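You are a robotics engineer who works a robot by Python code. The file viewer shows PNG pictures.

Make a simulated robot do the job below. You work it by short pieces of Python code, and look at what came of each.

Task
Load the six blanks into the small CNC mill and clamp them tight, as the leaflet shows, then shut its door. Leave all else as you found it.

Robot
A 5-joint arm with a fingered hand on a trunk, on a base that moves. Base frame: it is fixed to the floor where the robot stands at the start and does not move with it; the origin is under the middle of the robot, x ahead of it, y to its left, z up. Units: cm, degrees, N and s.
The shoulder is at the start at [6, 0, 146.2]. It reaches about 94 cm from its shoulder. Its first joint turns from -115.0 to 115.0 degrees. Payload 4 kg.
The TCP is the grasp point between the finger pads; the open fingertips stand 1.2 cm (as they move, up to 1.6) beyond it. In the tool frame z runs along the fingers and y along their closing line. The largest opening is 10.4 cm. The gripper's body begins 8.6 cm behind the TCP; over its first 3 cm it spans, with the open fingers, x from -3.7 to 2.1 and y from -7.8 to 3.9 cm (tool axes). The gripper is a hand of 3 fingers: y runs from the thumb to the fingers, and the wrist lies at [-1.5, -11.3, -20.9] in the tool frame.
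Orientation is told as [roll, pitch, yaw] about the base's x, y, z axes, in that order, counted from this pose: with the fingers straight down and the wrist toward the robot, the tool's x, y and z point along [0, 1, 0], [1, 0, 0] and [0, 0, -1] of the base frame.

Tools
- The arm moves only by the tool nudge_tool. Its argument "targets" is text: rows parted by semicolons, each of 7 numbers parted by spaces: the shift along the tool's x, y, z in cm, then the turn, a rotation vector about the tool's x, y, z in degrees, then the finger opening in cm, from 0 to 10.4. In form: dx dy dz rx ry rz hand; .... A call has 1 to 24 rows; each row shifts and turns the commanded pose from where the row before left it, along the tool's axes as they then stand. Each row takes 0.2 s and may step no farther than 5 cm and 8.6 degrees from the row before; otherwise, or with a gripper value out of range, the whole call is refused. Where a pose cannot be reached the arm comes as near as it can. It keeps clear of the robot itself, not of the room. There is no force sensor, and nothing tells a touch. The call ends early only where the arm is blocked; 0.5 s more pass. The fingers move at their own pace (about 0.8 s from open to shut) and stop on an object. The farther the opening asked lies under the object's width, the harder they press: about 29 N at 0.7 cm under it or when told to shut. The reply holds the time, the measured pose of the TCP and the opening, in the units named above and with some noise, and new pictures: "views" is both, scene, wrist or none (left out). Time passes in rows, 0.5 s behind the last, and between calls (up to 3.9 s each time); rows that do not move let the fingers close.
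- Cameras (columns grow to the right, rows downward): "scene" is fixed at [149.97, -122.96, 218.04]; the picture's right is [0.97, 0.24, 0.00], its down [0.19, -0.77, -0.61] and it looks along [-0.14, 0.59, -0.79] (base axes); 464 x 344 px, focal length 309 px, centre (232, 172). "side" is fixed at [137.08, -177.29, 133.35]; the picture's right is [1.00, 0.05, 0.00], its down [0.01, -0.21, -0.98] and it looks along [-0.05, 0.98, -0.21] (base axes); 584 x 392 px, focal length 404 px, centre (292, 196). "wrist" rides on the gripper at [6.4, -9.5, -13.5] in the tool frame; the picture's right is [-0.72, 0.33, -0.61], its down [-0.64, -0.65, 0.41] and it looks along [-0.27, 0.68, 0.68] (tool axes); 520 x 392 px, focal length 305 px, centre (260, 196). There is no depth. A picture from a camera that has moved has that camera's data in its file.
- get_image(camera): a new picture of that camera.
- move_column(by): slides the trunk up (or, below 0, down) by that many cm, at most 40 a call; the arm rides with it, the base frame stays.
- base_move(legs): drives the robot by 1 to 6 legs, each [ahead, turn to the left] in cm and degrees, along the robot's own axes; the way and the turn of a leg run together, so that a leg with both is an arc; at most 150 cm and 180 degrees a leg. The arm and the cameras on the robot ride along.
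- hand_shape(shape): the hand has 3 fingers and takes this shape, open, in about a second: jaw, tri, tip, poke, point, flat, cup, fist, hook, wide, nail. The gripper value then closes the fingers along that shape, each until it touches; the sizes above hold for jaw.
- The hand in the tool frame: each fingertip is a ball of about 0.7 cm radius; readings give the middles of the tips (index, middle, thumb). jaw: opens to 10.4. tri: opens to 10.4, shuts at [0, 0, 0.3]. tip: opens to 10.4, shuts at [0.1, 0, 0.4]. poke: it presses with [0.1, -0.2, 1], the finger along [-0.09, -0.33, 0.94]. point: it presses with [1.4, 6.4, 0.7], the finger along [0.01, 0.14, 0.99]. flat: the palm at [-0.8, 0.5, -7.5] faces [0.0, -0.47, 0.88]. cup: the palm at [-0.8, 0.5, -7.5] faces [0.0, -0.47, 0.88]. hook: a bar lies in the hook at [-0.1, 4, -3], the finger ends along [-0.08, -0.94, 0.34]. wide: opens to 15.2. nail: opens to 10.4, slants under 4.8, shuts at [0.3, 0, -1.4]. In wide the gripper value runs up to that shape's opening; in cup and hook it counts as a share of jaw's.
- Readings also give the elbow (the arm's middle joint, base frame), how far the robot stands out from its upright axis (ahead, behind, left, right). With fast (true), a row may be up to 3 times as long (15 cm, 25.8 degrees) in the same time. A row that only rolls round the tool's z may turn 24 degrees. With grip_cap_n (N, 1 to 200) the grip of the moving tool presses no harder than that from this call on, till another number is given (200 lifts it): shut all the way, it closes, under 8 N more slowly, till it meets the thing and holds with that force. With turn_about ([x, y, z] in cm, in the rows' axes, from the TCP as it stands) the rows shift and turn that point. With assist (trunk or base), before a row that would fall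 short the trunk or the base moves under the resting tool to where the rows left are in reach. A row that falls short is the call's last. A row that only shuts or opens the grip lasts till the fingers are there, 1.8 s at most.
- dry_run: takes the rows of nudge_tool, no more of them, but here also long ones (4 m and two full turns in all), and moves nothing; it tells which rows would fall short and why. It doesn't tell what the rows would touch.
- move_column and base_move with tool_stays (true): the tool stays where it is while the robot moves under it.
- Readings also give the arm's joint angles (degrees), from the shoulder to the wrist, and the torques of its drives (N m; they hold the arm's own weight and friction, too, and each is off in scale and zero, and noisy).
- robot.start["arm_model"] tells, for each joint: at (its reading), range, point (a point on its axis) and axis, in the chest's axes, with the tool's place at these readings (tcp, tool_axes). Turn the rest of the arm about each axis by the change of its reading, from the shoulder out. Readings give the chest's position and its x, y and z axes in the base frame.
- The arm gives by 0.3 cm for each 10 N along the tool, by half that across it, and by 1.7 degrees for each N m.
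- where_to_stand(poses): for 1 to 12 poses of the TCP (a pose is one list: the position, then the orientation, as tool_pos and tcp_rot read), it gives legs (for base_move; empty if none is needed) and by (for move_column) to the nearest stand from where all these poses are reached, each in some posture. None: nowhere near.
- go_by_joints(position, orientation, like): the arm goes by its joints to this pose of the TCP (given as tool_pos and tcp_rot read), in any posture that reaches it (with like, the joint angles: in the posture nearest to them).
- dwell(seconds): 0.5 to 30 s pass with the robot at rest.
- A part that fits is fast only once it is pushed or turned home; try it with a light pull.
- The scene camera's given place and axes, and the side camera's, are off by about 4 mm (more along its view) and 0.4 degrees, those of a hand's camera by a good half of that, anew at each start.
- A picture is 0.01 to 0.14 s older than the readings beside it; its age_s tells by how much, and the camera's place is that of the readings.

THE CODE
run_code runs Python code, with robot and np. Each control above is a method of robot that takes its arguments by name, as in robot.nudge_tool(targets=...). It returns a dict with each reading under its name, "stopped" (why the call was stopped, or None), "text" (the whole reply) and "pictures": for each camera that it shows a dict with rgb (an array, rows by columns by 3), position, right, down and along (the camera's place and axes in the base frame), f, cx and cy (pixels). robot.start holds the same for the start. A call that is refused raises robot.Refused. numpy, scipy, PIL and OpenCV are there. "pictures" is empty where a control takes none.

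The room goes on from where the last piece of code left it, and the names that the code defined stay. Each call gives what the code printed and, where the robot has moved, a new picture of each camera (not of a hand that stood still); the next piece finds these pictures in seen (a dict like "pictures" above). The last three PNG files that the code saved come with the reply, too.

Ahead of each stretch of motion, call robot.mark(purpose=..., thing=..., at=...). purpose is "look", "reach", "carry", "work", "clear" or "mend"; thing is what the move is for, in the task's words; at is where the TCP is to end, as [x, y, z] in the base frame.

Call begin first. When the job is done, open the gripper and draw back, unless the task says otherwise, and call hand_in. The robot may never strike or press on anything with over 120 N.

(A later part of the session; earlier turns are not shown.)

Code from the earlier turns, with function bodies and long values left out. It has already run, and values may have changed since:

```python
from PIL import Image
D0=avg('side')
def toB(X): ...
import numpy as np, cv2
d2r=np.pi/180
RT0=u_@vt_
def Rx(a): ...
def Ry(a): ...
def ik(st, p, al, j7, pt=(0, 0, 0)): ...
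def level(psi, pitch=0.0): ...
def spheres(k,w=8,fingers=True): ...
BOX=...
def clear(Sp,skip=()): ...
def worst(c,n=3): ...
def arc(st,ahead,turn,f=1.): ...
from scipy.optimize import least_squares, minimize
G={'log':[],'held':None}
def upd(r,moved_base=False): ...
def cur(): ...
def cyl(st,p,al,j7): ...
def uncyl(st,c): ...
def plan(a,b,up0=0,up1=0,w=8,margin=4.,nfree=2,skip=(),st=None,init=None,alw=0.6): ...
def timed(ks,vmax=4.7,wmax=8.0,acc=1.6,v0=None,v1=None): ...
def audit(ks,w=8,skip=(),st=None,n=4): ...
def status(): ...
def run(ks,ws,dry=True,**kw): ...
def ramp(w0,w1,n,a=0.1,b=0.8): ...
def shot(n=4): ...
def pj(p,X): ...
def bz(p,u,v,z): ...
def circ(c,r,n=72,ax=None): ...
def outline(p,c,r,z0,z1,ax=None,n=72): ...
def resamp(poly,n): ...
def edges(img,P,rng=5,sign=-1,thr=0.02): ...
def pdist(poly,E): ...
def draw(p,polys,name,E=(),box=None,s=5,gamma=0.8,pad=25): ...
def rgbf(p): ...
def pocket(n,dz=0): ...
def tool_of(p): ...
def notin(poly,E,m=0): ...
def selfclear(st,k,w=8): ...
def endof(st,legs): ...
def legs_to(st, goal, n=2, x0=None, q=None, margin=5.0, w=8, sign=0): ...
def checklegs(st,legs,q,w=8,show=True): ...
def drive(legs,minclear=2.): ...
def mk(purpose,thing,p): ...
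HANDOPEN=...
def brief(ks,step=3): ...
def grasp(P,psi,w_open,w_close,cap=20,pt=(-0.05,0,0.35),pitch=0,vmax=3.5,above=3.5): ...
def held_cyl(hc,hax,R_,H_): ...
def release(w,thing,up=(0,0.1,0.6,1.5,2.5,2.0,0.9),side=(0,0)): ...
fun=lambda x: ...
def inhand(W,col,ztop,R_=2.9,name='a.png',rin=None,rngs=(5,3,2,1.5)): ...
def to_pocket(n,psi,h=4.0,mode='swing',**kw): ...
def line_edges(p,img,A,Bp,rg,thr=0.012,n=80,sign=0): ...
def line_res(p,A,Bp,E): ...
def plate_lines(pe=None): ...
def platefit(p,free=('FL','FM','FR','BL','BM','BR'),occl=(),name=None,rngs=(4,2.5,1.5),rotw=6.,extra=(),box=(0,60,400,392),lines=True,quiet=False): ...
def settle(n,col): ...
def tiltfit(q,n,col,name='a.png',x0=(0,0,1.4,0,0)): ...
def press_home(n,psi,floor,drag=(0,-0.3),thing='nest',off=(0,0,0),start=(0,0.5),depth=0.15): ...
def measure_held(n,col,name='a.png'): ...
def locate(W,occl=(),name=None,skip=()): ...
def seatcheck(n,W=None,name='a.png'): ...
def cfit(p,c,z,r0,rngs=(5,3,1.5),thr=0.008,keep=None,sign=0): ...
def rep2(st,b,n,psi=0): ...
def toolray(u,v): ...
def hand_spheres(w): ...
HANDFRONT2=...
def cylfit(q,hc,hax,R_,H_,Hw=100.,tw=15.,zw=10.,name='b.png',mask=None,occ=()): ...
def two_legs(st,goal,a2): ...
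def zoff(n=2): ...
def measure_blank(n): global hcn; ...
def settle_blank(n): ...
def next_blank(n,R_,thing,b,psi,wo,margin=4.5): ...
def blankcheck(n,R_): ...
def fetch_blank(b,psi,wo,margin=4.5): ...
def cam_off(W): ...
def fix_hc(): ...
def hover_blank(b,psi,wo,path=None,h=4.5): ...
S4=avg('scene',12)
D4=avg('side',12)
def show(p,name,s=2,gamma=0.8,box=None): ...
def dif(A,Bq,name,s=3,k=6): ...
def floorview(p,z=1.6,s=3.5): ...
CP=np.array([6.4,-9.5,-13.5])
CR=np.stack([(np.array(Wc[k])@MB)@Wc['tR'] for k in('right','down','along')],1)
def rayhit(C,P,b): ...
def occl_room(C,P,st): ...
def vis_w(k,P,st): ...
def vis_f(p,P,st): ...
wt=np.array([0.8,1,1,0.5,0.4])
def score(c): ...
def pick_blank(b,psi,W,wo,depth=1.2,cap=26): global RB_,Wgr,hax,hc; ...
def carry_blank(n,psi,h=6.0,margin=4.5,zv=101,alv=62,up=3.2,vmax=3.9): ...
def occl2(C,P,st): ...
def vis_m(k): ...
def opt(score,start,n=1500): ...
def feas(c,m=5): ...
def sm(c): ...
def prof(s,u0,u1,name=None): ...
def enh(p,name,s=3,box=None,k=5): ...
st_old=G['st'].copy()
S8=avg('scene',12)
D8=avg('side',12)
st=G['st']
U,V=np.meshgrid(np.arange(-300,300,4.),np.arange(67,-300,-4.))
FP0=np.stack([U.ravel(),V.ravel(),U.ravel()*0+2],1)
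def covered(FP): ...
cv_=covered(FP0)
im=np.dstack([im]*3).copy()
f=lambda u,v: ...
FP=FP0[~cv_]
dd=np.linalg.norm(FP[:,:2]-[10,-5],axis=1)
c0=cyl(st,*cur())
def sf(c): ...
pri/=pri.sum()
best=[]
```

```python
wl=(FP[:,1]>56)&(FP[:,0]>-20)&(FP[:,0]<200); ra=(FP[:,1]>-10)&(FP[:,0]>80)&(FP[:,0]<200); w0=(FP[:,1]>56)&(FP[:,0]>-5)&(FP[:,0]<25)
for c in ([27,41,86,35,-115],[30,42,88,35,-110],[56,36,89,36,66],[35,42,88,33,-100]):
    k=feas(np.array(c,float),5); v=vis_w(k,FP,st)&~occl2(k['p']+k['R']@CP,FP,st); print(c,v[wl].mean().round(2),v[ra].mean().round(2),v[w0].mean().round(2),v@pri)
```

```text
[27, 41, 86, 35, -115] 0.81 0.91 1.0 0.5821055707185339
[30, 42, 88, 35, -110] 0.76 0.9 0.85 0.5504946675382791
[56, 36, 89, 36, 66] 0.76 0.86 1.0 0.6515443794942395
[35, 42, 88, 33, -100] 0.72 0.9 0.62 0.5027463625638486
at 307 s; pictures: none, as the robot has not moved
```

```python
c=np.array([27,41,86,35,-115.]); k=feas(c,5)
path=plan(cur(),(k['p'],c[3],c[4]),w=5.6,margin=5,nfree=2); ks=timed(path); m=audit(ks,5.6); brief(ks,2)
if m>3.5:
    mk('mend','look for the dropped blank',k['p']); run(ks,G['w'])
    W=shot(12); show(W,'a.png',2.8,0.6); enh(W,'b.png',2.8)
```

```text
rows 19 ok True lim 15.5 Dmax 57.7 self 4.4 [('handle', (15.7, 3, 30)), ('lbody', (21.5, 3, 30)), ('millbase', (31.5, 7, 44)), ('table', (34.6, 8, 44))]
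[[-50, -43, 105, 128, -87], [-44, -39, 103, 118, -76], [-36, -36, 100, 106, -65], [-27, -35, 98, 95, -52], [-18, -36, 96, 83, -40], [-10, -39, 93, 71, -28], [-2, -44, 91, 60, -16], [4, -50, 89, 48, -3], [8, -55, 87, 38, 7], [10, -58, 86, 35, 10]]
t 311.5 stopped None tcp [  9.99 -57.59  85.79] meas-cmd [ 0.13  0.19 -0.21] rot err [-0.05 -0.08  0.06] w 5.53 q [  10.2   81.8  124.9  -81.8 -115.1] al 34.9 th -57.4 tq [  0.98 -15.58   1.67  -1.    -0.12] st [-31.06 -80.39  42.8  131.42]
at 312 s; pictures: scene, wrist, side, a.png, b.png
```

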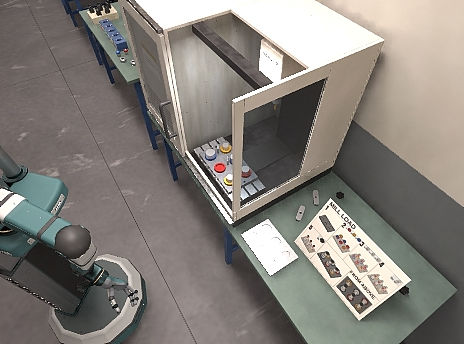

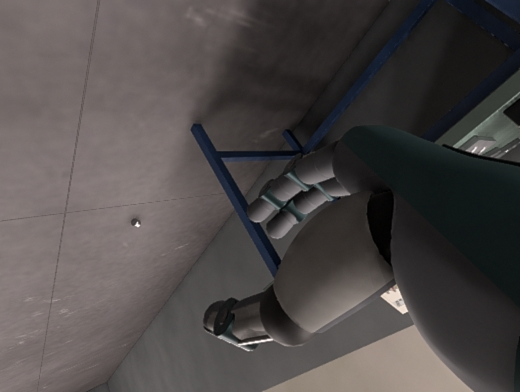

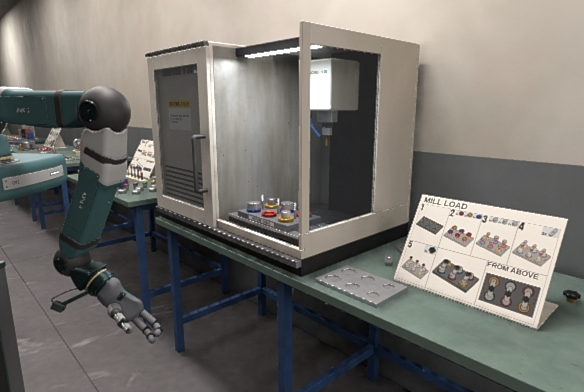

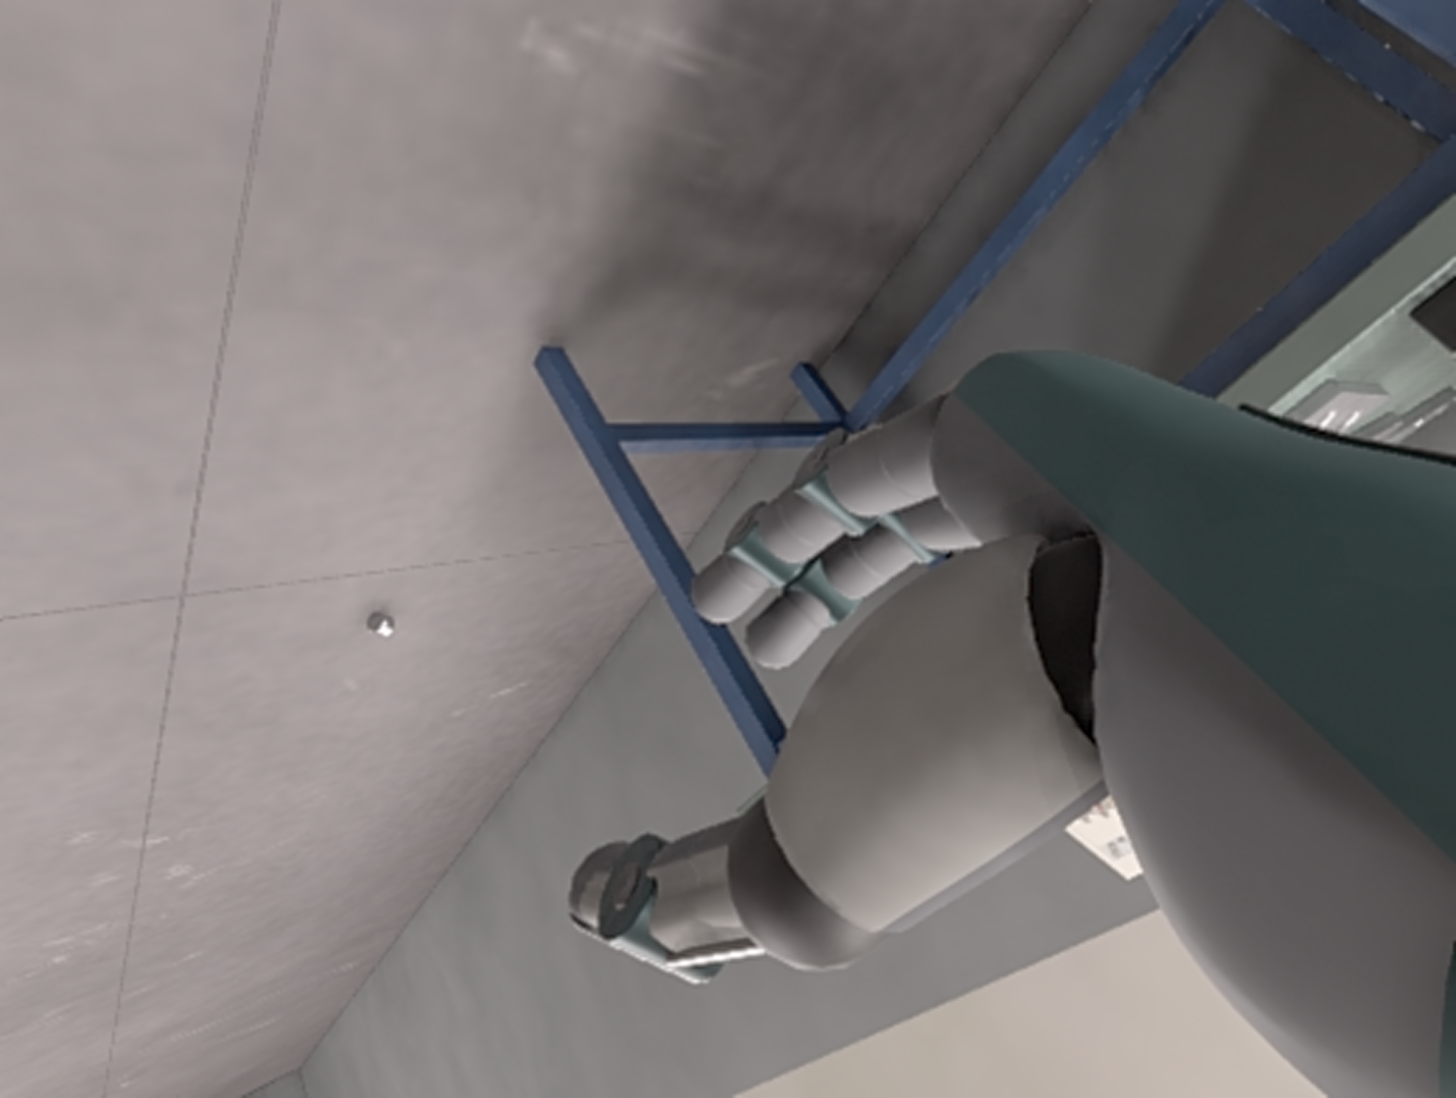

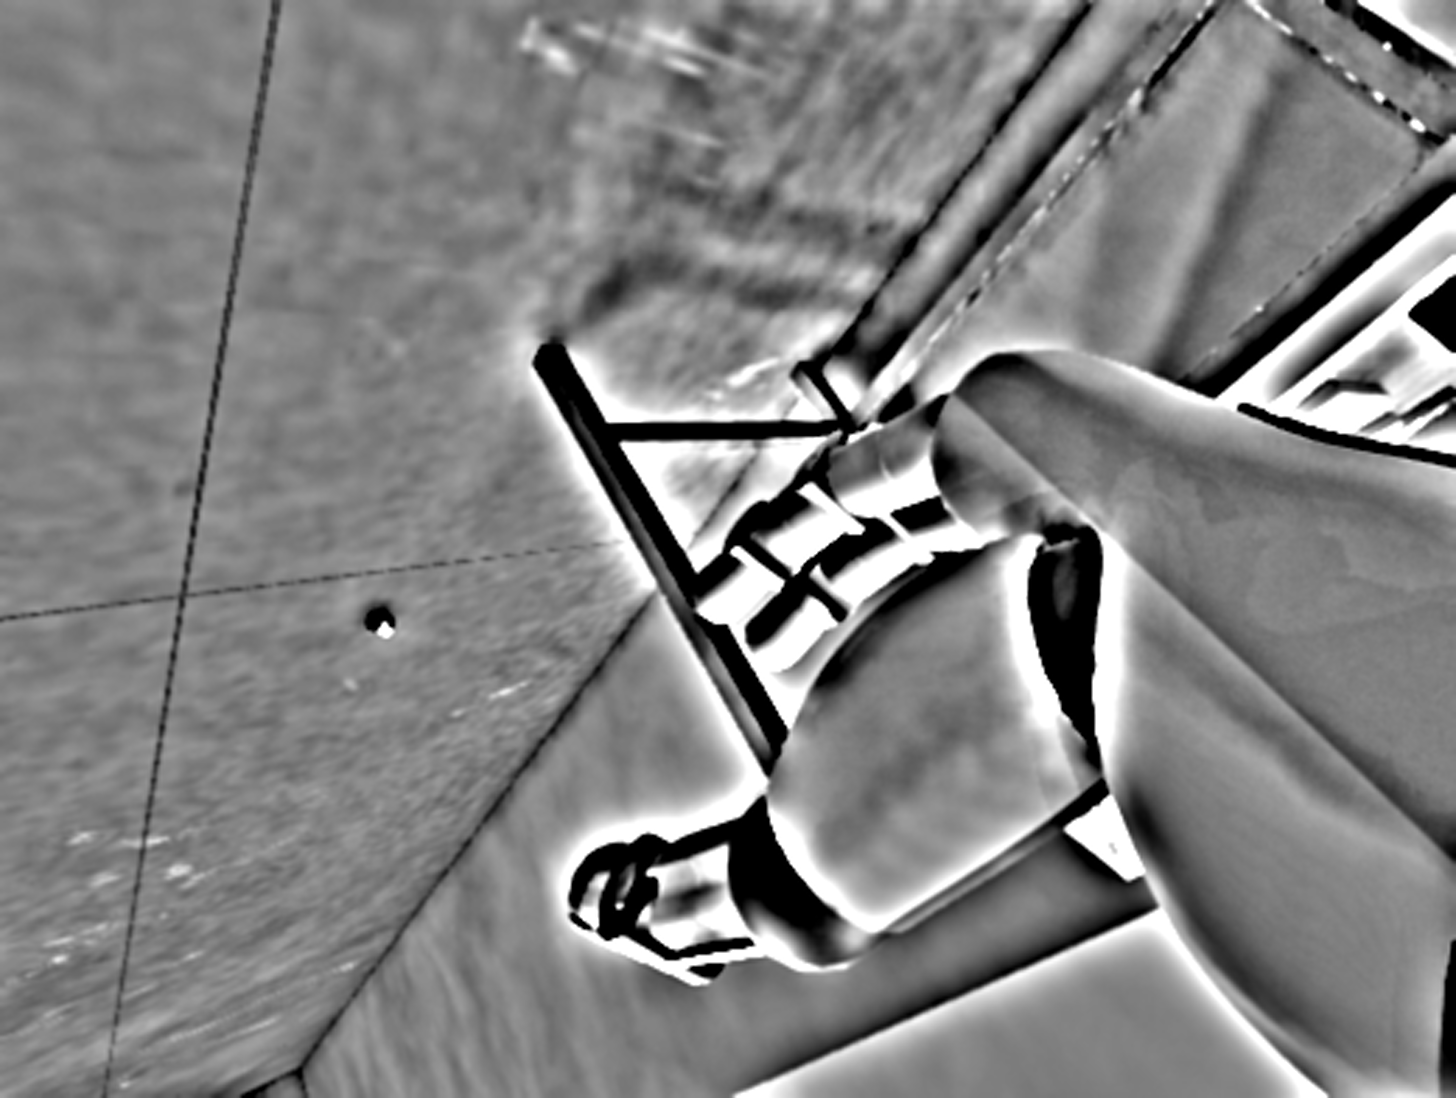

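```python
Wf=shot(30); show(Wf,'a.png',24,0.7,box=(120,207,152,239))
print(bz(Wf,136,223,2.1), bz(Wf,136,223,1.6), toB(Wf['position']))
```

```text
[144.37  -6.25   2.1 ] [145.2  -5.9   1.6] [ -3.27 -68.68  90.26]
at 312 s; pictures: a.png
```

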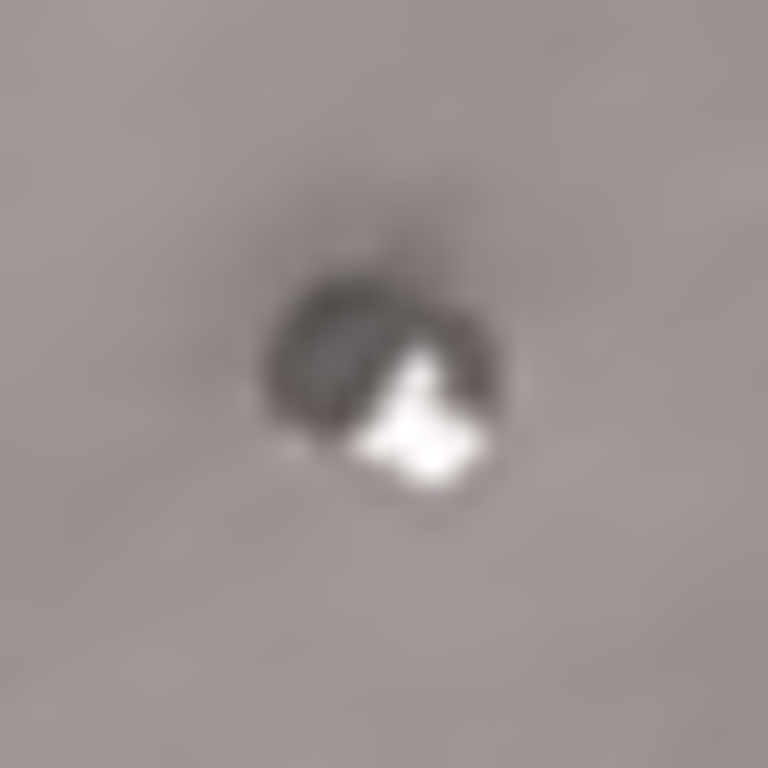

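```python
X=bz(Wf,135.9,222.8,2.1); print(X)
ims=[]
for a in (0,30,60,90,120,150,None):
    ax=np.array([0,0,1.]) if a is None else np.array([np.cos(a*d2r),np.sin(a*d2r),0])
    if a is not None and ax@(toB(Wf['position'])-X)<0: ax=-ax
    T=X+ax*1.6; im=draw(Wf,[outline(Wf,T[:2],2.1,T[2]-3.2,T[2],ax),pj(Wf,circ(T,2.1,48,ax))],None,box=(127,214,145,232),s=18)
    cv2.putText(im,str(a),(5,20),0,0.7,(255,0,0),2); ims.append(im)
ims.append(ims[0]*0)
Image.fromarray(np.vstack([np.hstack(ims[:4]),np.hstack(ims[4:])])).save('a.png')
```

```text
[144.14  -6.36   2.1 ]
at 312 s; pictures: a.png
```

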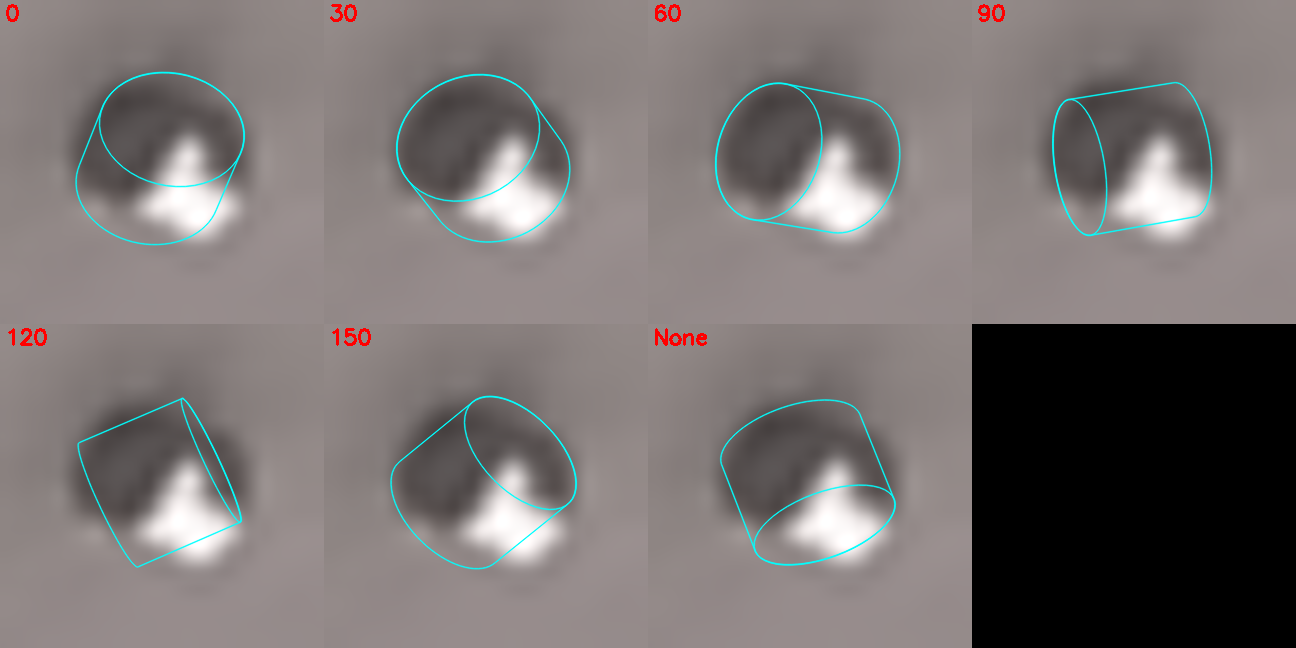

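```python
BOX['floor']=(-400,400,-400,70,-20,0)
XB=np.array([144.1,-6.4,2.1]); AXB=53.
def lean(R): # lean about the closing line, + = tool x points down
    return np.degrees(np.arctan2(-R[2,0],-R[2,2]))
for ps in (38,41,43,45,47): 
    al,j7=level(ps); print(ps,round(al,1),round(j7,1),round(lean(Ry(al)@Rx(j7)@RT0),1))
al,j7=level(43)
for r_,zs in ((58,62),(62,62),(62,58),(66,58),(55,66)):
    az=AXB+90-43; sh_=XB[:2]-r_*np.array([np.cos(az*d2r),np.sin(az*d2r)]); h=20
    s=np.array([*(sh_-6*np.array([np.cos(h*d2r),np.sin(h*d2r)])),h,zs]); k=ik(s,XB,al,j7,pt=(0,0,.35))
    Sp=spheres(k,6); db=(np.maximum(np.linalg.norm(Sp[:,:2]-s[:2],axis=1)-28.6,0)**2+np.maximum(Sp[:,2]-22,0)**2)**.5-Sp[:,3]
    print(r_,zs,s.round(1),k['q'].round(0),round(k['D'],1),'az',round(k['az'],1),'base',db.min().round(1),'self',round(selfclear(s,k,6),1),worst(clear(Sp),2), 'y dir',np.degrees(np.arctan2(k['R'][1,1],k['R'][0,1])).round(1))
# placing
for s in ([5.6,-47,42.6,131.5],[-3,-47,35,131.5],[-12,-45,25,131.5]):
    s=np.array(s); 
    for ps in (-43,43):
        k=ik(s,pocket('FM',0.42+1.9),*level(ps),pt=(-0.2,0,.35)); print(s,ps,'th',round(k['az']-90,1),k['q'].round(0),round(k['D']),worst(clear(spheres(k,4.6)),4))
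```

```text
38 40.2 -50.4 36.1
41 37.1 -55.2 40.9
43 34.6 -58.6 44.6
45 31.7 -62.3 48.9
47 28.1 -66.3 53.9
58 62 [148.5 -65.6  20.   62. ] [-82.  99.  76. -50. -59.] 59.4 az 102.4 base 6.7 self 5.7 [('floor', 1.0, 34), ('leg2', 59.6, 21)] y dir 145.4
62 62 [149.2 -69.5  20.   62. ] [-82. 101.  66. -42. -59.] 62.2 az 102.2 base 9.4 self 5.7 [('floor', 1.0, 34), ('leg2', 59.5, 21)] y dir 145.2
62 58 [149.2 -69.5  20.   58. ] [-82.  93.  76. -44. -59.] 59.4 az 102.2 base 9.7 self 5.7 [('floor', 1.0, 34), ('leg2', 59.5, 21)] y dir 145.2
66 58 [149.9 -73.4  20.   58. ] [-82.  96.  65. -37. -59.] 62.4 az 102.1 base 11.9 self 5.8 [('floor', 1.0, 34), ('leg2', 59.5, 21)] y dir 145.1
55 66 [148.  -62.6  20.   66. ] [-83. 105.  72. -53. -59.] 60.5 az 102.5 base 4.1 self 5.6 [('floor', 1.0, 34), ('leg2', 59.6, 21)] y dir 145.5
[  5.6 -47.   42.6 131.5] -43 th 31.1 [-79.  64. 103. -43.  59.] 49 [('stud2', 0.4, 35), ('plate', 1.0, 44), ('bFR', 2.2, 52), ('stud3', 2.3, 52)]
[  5.6 -47.   42.6 131.5] 43 th 37.0 [-84.  62. 102. -40. -59.] 49 [('plate', 1.0, 34), ('bFL', 2.2, 39), ('stud2', 3.3, 44), ('bFR', 3.9, 56)]
[ -3.  -47.   35.  131.5] -43 th 24.1 [-79.  63. 110. -48.  59.] 46 [('stud2', 0.6, 34), ('plate', 1.0, 44), ('bFR', 1.8, 51), ('stud3', 2.8, 52)]
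[ -3.  -47.   35.  131.5] 43 th 30.3 [-85.  60. 110. -45. -59.] 46 [('plate', 1.0, 34), ('bFL', 1.7, 39), ('stud2', 3.0, 44), ('bFR', 4.3, 56)]
[-12.  -45.   25.  131.5] -43 th 16.5 [-81.  61. 118. -55.  59.] 42 [('stud2', 0.7, 34), ('plate', 1.0, 44), ('bFR', 1.6, 51), ('stud3', 3.4, 51)]
[-12.  -45.   25.  131.5] 43 th 23.2 [-88.  59. 118. -52. -59.] 42 [('plate', 1.0, 34), ('bFL', 1.3, 39), ('stud2', 2.6, 44), ('bFR', 4.7, 55)]
at 312 s; pictures: none, as the robot has not moved
```

```python
goal=(148,-70,24)
legs=legs_to(G['st'],goal,2,x0=[[70,-55],[115,35]],q=G['q'],margin=15)
print(checklegs(G['st'],legs,G['q'],G['w']))
s=G['st'].copy()
for a,t in legs:
    for f_ in (.25,.5,.75,1): print(arc(s,a,t,f_).round(0),end=' ')
    s=arc(s,a,t)
```

```text
legs [[0.3, -60.1], [183.0, 41.3]] end [148.   -70.    23.94 131.42] shoulder [153.48 -67.56 131.42] body (12.5, 'floor', [-31.0, -80.0, 43.0, 131.0]) arm (49.2, 'millbase', 49, [-31.0, -80.0, 43.0, 131.0])
12.5
[-31. -80.  28. 131.] [-31. -80.  13. 131.] [-31. -80.  -2. 131.] [-31. -80. -17. 131.] [ 14. -90.  -7. 131.] [ 60. -91.   3. 131.] [105. -85.  14. 131.] [148. -70.  24. 131.]
at 312 s; pictures: none, as the robot has not moved
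```

```python
s0=G['st'].copy()
f_=lambda x:(endof(s0,[[45,x[0]],[x[1],x[2]]])[:3]-np.array(goal))
x=least_squares(f_,[-60,140,40]).x; legs=[[45,x[0]],[x[1],x[2]]]; print(legs)
assert x[1]<=150
mk('mend','dropped medium blank',XB)
drive(legs)
W=shot(4); show(W,'a.png',2,0.7)
```

```text
[[45, np.float64(-64.61258232646483)], [np.float64(140.86987439411155), np.float64(45.81258232646483)]]
legs [[45.0, -64.6], [140.9, 45.8]] end [148.   -70.    24.   131.42] shoulder [153.48 -67.56 131.42] body (12.5, 'floor', [-31.0, -80.0, 43.0, 131.0]) arm (49.2, 'millbase', 49, [-31.0, -80.0, 43.0, 131.0])
t 321.2 stopped None tcp [193.32 -61.53  85.83] meas-cmd [0. 0. 0.] rot err [0. 0. 0.] w 5.53 q [  10.3   81.8  124.9  -81.6 -115.1] al 35.1 th -76.9 tq [  0.56 -15.65   1.8   -0.94  -0.08] st [146.98 -69.54  23.4  131.47]
at 321 s; pictures: scene, wrist, side, a.png
```

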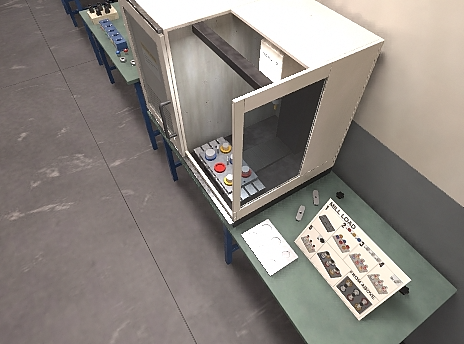

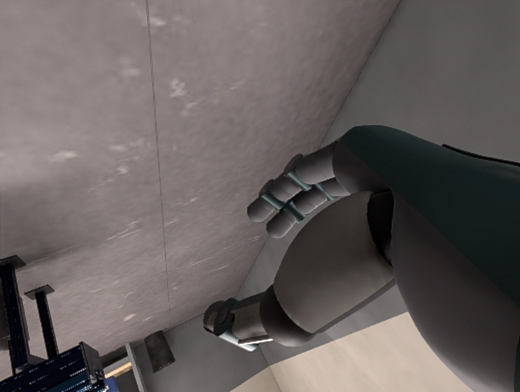

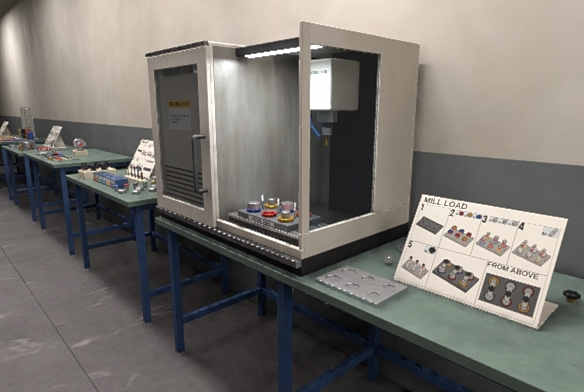

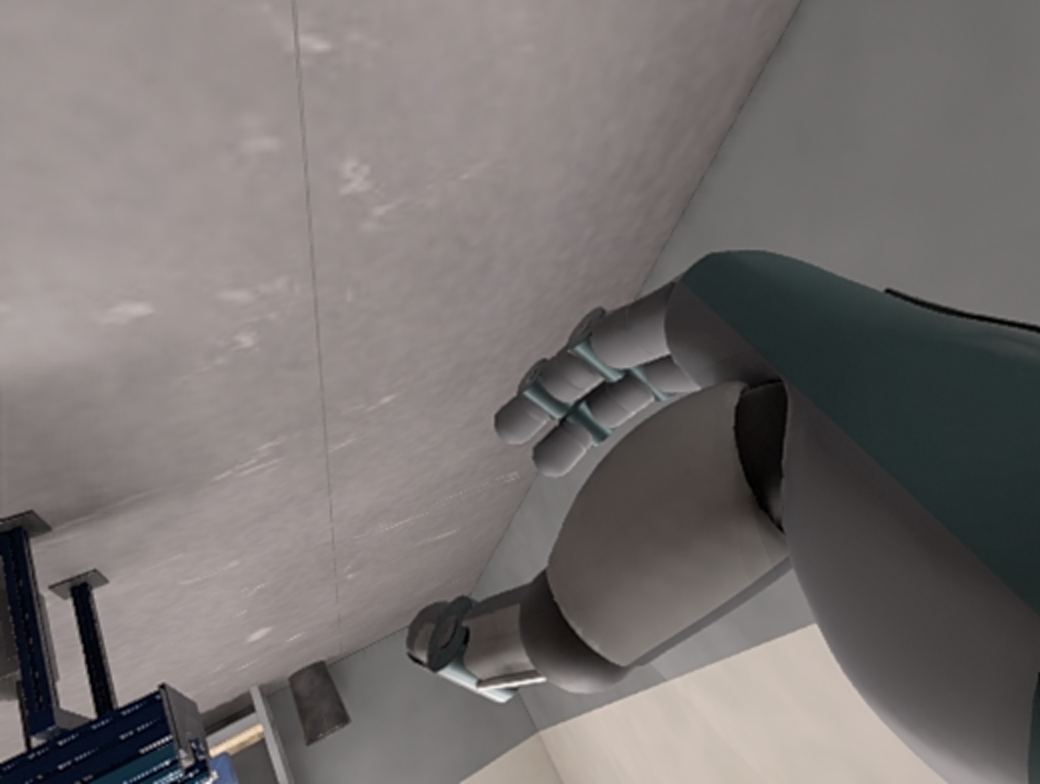

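```python
def column(by):
    r=robot.move_column(by=by); upd(r,True); status()
    if r['stopped']: print(r['text']); raise RuntimeError('stopped')
    return r
def pix(k,X):
    C_=k['p']+k['R']@CP; Q=(np.atleast_2d(X)-C_)@(k['R']@CR); return np.stack([260+305*Q[:,0]/Q[:,2],196+305*Q[:,1]/Q[:,2],Q[:,2]],1)
s=G['st']-[0,0,0,40]
for c in ([99,52,55,55,-50],[99,55,50,60,-50],[99,55,50,50,-40],[99,52,52,65,-58]):
    k=uncyl(s,np.array(c,float)); k2=uncyl(s-[0,0,0,30],np.array(c,float)-[0,0,30,0,0]); print(c,k['q'].round(0),round(k['D']),pix(k,XB).round(0),pix(k2,XB).round(0))
```

```text
[99, 52, 55, 55, -50] [-78.  51. 114. -21. -50.] 44 [[ 65. 203.  57.]] [[158. 221.  39.]]
[99, 55, 50, 60, -50] [-77.  61. 101. -12. -50.] 50 [[ 85. 205.  55.]] [[176. 227.  34.]]
[99, 55, 50, 50, -40] [-77.  62. 106. -28. -40.] 48 [[ 31. 235.  49.]] [[149. 239.  33.]]
[99, 52, 52, 65, -58] [-78.  56. 106.  -7. -58.] 48 [[123. 194.  60.]] [[202. 223.  38.]]
at 321 s; pictures: none, as the robot has not moved
```

```python
column(-40)
c=np.array([99,54,50,58,-54.]); k=uncyl(G['st'],c)
path=plan(cur(),(k['p'],c[3],c[4]),w=5.6,margin=5,nfree=2); ks=timed(path); m=audit(ks,5.6); brief(ks,2)
run(ks,ramp(G['w'],6.4,len(ks)))
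W=shot(10); q_=pj(W,XB); print(q_); show(W,'a.png',2,0.7); x0,y0=np.round(q_).astype(int).ravel(); show(W,'b.png',10,0.7,box=(max(x0-40,0),y0-40,x0+40,y0+40))
```

```text
t 331.0 stopped None tcp [193.2 -61.6  45.9] meas-cmd [0. 0. 0.] rot err [0. 0. 0.] w 5.53 q [  10.3   83.8  122.9  -81.7 -115.2] al 35.0 th -76.8 tq [  0.52 -16.1    2.42  -0.99  -0.06] st [146.94 -69.59  23.5   92.73]
rows 20 ok True lim 24.1 Dmax 49.0 self 7.1 [('floor', (42.5, 0, 39)), ('table', (59.7, 19, 21)), ('leg2', (59.9, 19, 21)), ('wall', (78.4, 17, 49))]
[[193, -60, 46, 36, 8], [193, -53, 46, 38, -2], [190, -44, 47, 41, -13], [186, -36, 47, 44, -24], [181, -29, 48, 46, -34], [174, -23, 48, 49, -44], [167, -19, 49, 52, -54], [158, -16, 49, 54, -63], [150, -14, 50, 56, -72], [145, -14, 50, 58, -77]]
t 335.4 stopped None tcp [143.83 -14.02  50.26] meas-cmd [-0.17 -0.16  0.26] rot err [0.18 0.2  0.  ] w 6.41 q [-77.8  62.  103.8 -18.1 -53.8] al 57.7 th 11.3 tq [  0.36 -19.22  -3.03  -0.67   0.02] st [146.94 -69.59  23.5   92.74]
[ 77.65 200.62]
at 335 s; pictures: scene, wrist, side, a.png, b.png
```

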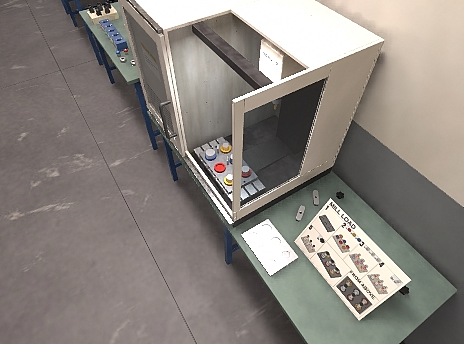

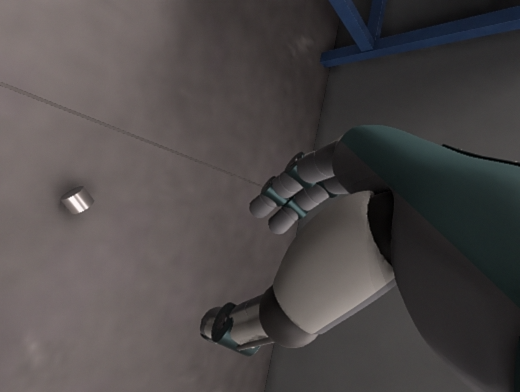

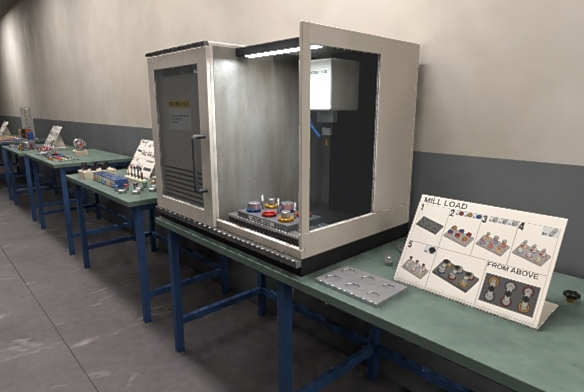

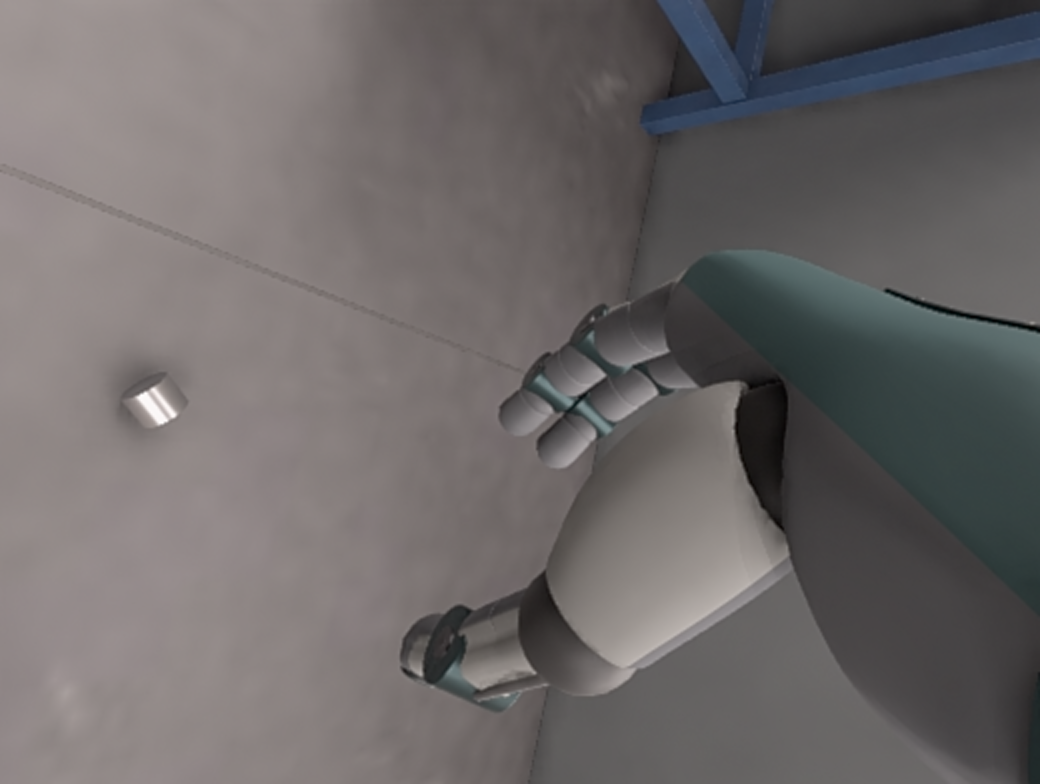

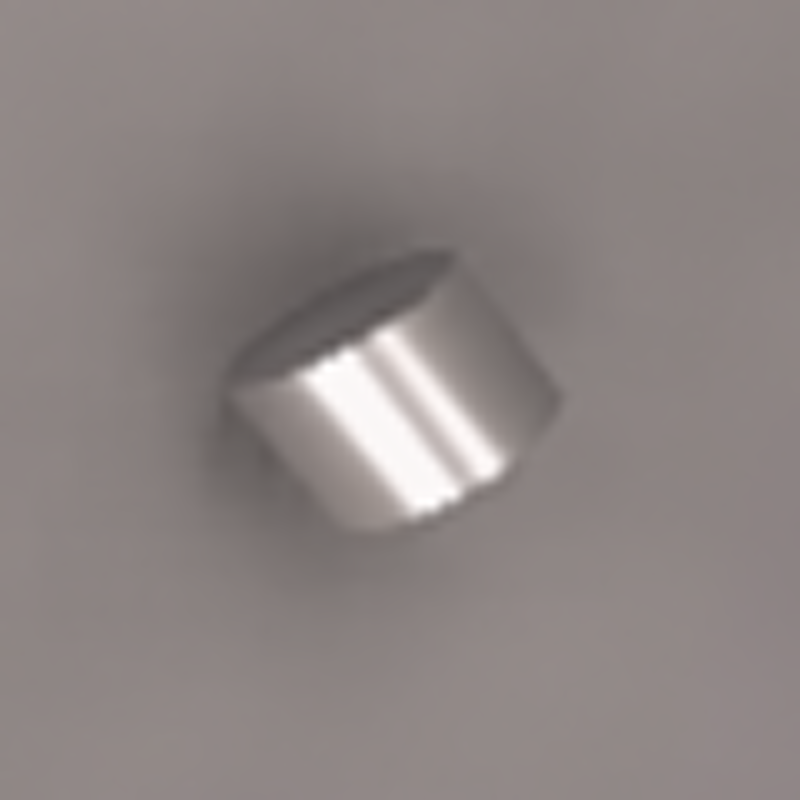

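```python
def cylshape(q,Cc,ax,R_=2.1,H_=3.2):
    ax=np.asarray(ax,float)/np.linalg.norm(ax)
    if ax@(toB(q['position'])-Cc)<0: ax=-ax
    T=Cc+ax*H_/2; return outline(q,T[:2],R_,T[2]-H_+0.04,T[2]-0.0,ax),pj(q,circ(T,R_-0.04,72,ax))
def lyingfit(q,x0,rngs=(4,2.5,1.5),name='a.png',s=10,mask=None,zw=200):
    x=np.array(x0,float); ig=rgbf(q); sh=lambda x:cylshape(q,np.array([x[0],x[1],x[3]]),[np.cos(x[2]*d2r),np.sin(x[2]*d2r),0])
    for rg in rngs:
        s_=sh(x); E0=edges(ig,resamp(s_[0],120),rg,0,0.008); E1=edges(ig,resamp(s_[1],100),min(rg,2.5),0,0.008); E0=E0[pdist(s_[1],E0)>2]; Es=[E0,E1]
        if mask is not None: Es=[E[notin(mask,E,1)] for E in Es]
        def res(x):
            d=np.concatenate([pdist(s,E) for s,E in zip(sh(x),Es)]); c=max(0.4,rg/5); return np.r_[np.sign(d)*c*np.sqrt(np.log1p((d/c)**2)),(x[3]-x0[3])*zw]
        x=least_squares(res,x,x_scale=[1,1,10,1]).x
    d=np.concatenate([pdist(s,E) for s,E in zip(sh(x),Es)]); print('lying',x,len(d),(abs(d)<.8).sum(),'rms %.2f'%np.sqrt((d[abs(d)<.8]**2).mean()))
    if name: draw(q,list(sh(x)),name,np.vstack(Es),s=s,pad=12)
    return x
xl=lyingfit(W,[144.1,-6.4,55,2.1])
s=G['st']-[0,0,0,31]; k=ik(s,[xl[0],xl[1],2.1],*level(43),pt=(0,0,.35)); print('closing',np.degrees(np.arctan2(k['R'][1,1],k['R'][0,1])),'wanted',xl[2]+90,k['D'])
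```

```text
lying [143.96  -6.4   48.78   2.1 ] 176 176 rms 0.15
closing 143.19028273336968 wanted 138.78288182925 61.53031392310414
at 335 s; pictures: a.png
```

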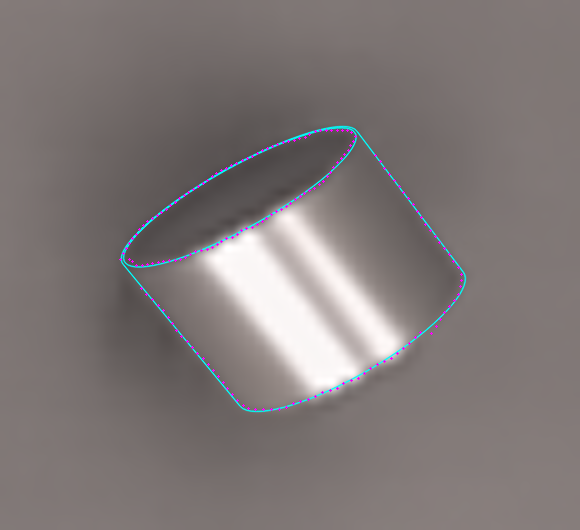

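```python
column(-30)
W=shot(6); xl=lyingfit(W,xl,s=6,mask=HANDOPEN)
def solve_or(st,P,pt,fun,x0):
    r_=least_squares(lambda x:fun(ik(st,P,x[0],x[1],pt)['R']),x0); return r_.x
PTB=np.array([-0.41,0.03,0.58])
def pickpose(xl,st):
    axn=-np.array([np.cos(xl[2]*d2r),np.sin(xl[2]*d2r),0]); P=np.array([xl[0],xl[1],2.1])
    o=solve_or(st,P,PTB,lambda R:[axn@R[:,1],axn@(R[:,0]+R[:,2])],level(43)); k=ik(st,P,*o,PTB)
    print('orient',o,'axis in tool',axn@k['R'],'pitch',np.degrees(np.arcsin(-k['R'][2,1])),'D',k['D'],worst(clear(spheres(k,6)),1)); return k,o
kp,o=pickpose(xl,G['st'])
path=plan(cur(),(kp['p']+[0,0,5.5],*o),up1=3,w=6.4,margin=3,nfree=0); ks=timed(path); m=audit(ks,6.4); print(pix(ks[-1],[xl[0],xl[1],2.1]))
```

```text
t 339.9 stopped None tcp [143.86 -14.07  20.39] meas-cmd [0. 0. 0.] rot err [0. 0. 0.] w 6.41 q [-77.9  61.9 103.8 -18.  -53.8] al 57.7 th 11.4 tq [  0.89 -18.79  -3.64  -0.61  -0.04] st [146.92 -69.66  23.5   62.69]
lying [144.21  -6.53  48.51   2.1 ] 167 163 rms 0.27
orient [ 25.45 -50.05] axis in tool [ 0.71 -0.   -0.71] pitch -11.794270126176984 D 62.56518869910926 [('floor', 0.5, 54)]
rows 7 ok True lim 34.4 Dmax 58.5 self 7.1 [('floor', (6.0, 6, 54)), ('leg2', (59.7, 6, 39)), ('table', (67.2, 0, 12)), ('wall', (71.6, 6, 44))]
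[[161.   255.44  18.7 ]]
at 340 s; pictures: scene, wrist, side, a.png
```

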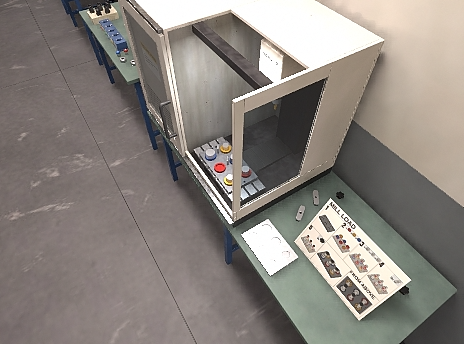

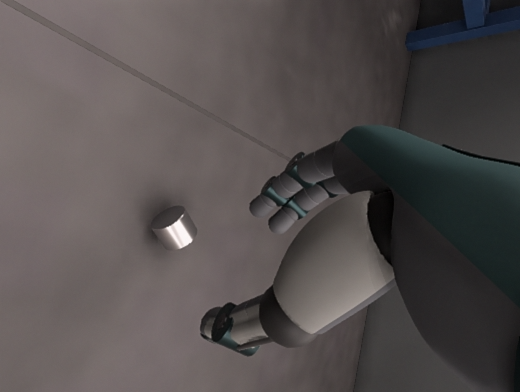

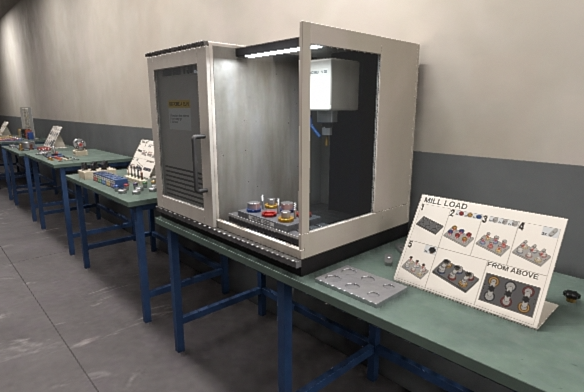

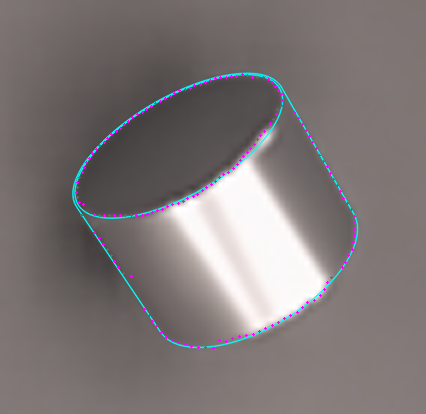

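```python
o=level(41.5); P=np.array([xl[0],xl[1],2.1]); kp=ik(G['st'],P,*o,PTB); axn=-np.array([np.cos(xl[2]*d2r),np.sin(xl[2]*d2r),0])
print(axn@kp['R'],worst(clear(spheres(kp,6.4)),1),kp['p']+kp['R']@CP, kp['W'])
path=plan(cur(),(kp['p']+[0,0,5.0],*o),up1=3,w=6.4,margin=3,nfree=0); ks=timed(path); m=audit(ks,6.4)
mk('mend','pick up the dropped medium blank',kp['p']); run(ks,6.2)
W=shot(6); q,off=cam_off(W); xl=lyingfit(q,xl,s=6,mask=HANDOPEN,zw=5,rngs=(7,4,2,1.5)); xl2=lyingfit(q,[*xl[:3],2.1],s=6,mask=HANDOPEN,name=None); print(off)
```

```text
[ 0.74  0.05 -0.67] [('floor', 0.9, 34)] [142.7  -23.78   8.05] [144.74 -24.19  18.86]
rows 6 ok True lim 34.4 Dmax 58.5 self 7.1 [('floor', (5.9, 5, 34)), ('leg2', (59.3, 4, 21)), ('table', (67.2, 0, 12)), ('wall', (71.6, 5, 44))]
t 341.6 stopped None tcp [143.78  -6.97   6.83] meas-cmd [-0.02  0.13 -0.43] rot err [-0.21 -0.09 -0.01] w 6.26 q [-76.7  91.8  78.  -43.1 -56.1] al 36.7 th 10.2 tq [  0.14 -20.01  -3.54  -0.96  -0.01] st [146.92 -69.65  23.5   62.69]
lying [144.19  -6.42  48.13   2.1 ] 150 139 rms 0.30
lying [144.19  -6.41  48.19   2.1 ] 155 139 rms 0.31
[ 0.    0.03 -0.36]
at 342 s; pictures: scene, wrist, side, a.png
```

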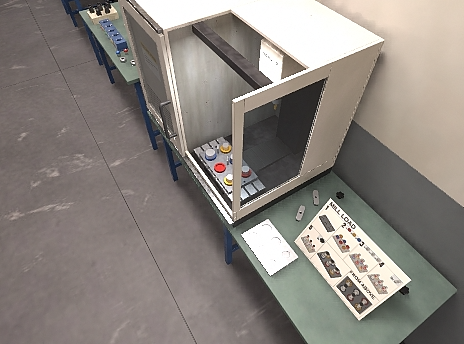

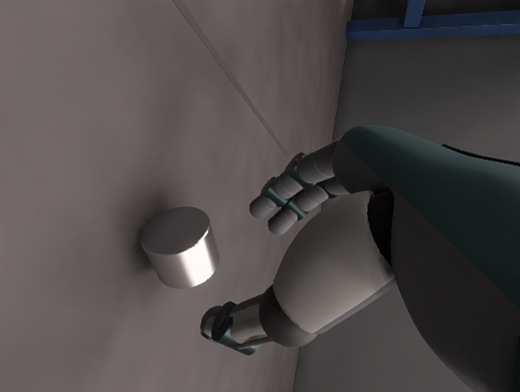

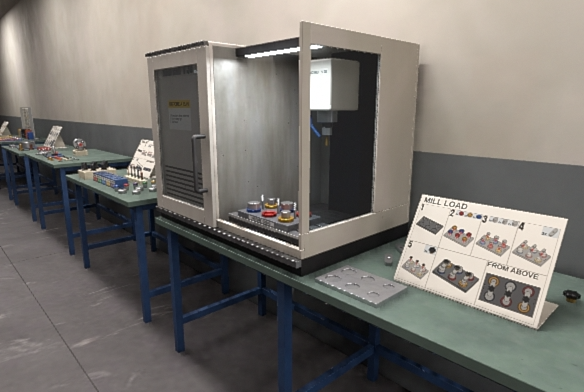

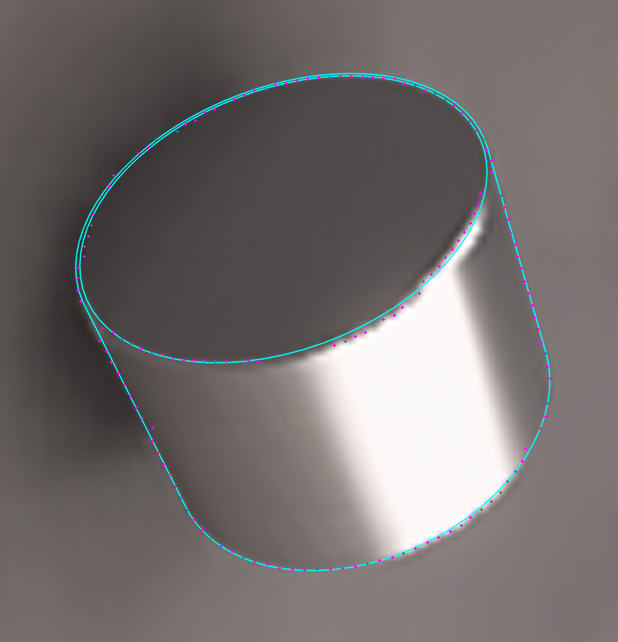

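```python
grasp(np.array([xl[0],xl[1],2.1])-off,41.5,6.2,2.6,cap=22,pt=PTB,above=2.5)
print(G['r']['fingertips'])
def heldfit(q,hC,hA,R_=2.1,H_=3.2,name='b.png',mask=None,rngs=(5,3,2,1.5),occ=(),pw=3.,aw=15.):
    tp,tR=tool_of(q); ig=rgbf(q); mask=HANDFRONT2 if mask is None else mask
    e1=np.cross(hA,[0,1.,0]); e1/=np.linalg.norm(e1); e2=np.cross(hA,e1); x=np.zeros(5)
    par=lambda x:(hC+x[:3],(hA+e1*x[3]+e2*x[4])/np.linalg.norm(hA+e1*x[3]+e2*x[4]))
    sh=lambda x:cylshape(q,tp+tR@par(x)[0],tR@par(x)[1],R_,H_)
    for rg in rngs:
        s_=sh(x); E0=edges(ig,resamp(s_[0],160),rg,0,0.01); E1=edges(ig,resamp(s_[1],120),min(rg,3),0,0.01); E0=E0[pdist(s_[1],E0)>3]; Es=[E0,E1]
        for o_ in [mask]+list(occ): Es=[E[notin(o_,E,1)] for E in Es]
        def res(x):
            d=np.concatenate([pdist(s,E) for s,E in zip(sh(x),Es)]); c=max(0.4,rg/5); return np.r_[np.sign(d)*c*np.sqrt(np.log1p((d/c)**2)),x[:3]*pw,x[3:]*aw]
        x=least_squares(res,x).x
    d=np.concatenate([pdist(s,E) for s,E in zip(sh(x),Es)])
    if name: draw(q,list(sh(x)),name,np.vstack(Es),s=5)
    print('held centre',par(x)[0],'axis',par(x)[1],'n',[len(E) for E in Es],int((abs(d)<.8).sum()),'rms %.2f'%np.sqrt((d[abs(d)<.8]**2).mean()))
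    return par(x)
W=shot(6); axn=-np.array([np.cos(xl[2]*d2r),np.sin(xl[2]*d2r),0]); hC,hA=heldfit(W,PTB,axn@G['cR'])
```

```text
rows 4 ok True lim 35.4 Dmax 61.7 self 7.4 [('floor', (1.2, 3, 34)), ('leg2', (59.3, 3, 21)), ('wall', (71.6, 0, 44)), ('foot', (93.5, 0, 8))]
t 344.0 stopped None tcp [143.84  -6.91   2.4 ] meas-cmd [ 0.06  0.1  -0.22] rot err [-0.21 -0.09 -0.02] w 3.29 q [-76.7 100.4  67.3 -41.  -56.1] al 36.7 th 10.2 tq [  0.48 -19.95  -3.4   -1.     0.09] st [146.92 -69.65  23.5   62.69]
[[0.57, 2.35, 0.4], [-1.09, 2.3, 0.43], [-0.01, -2.66, 0.25]]
held centre [-0.28 -0.29  0.47] axis [ 0.74  0.02 -0.68] n [8, 104] 100 rms 0.33
at 344 s; pictures: scene, wrist, side, b.png
```

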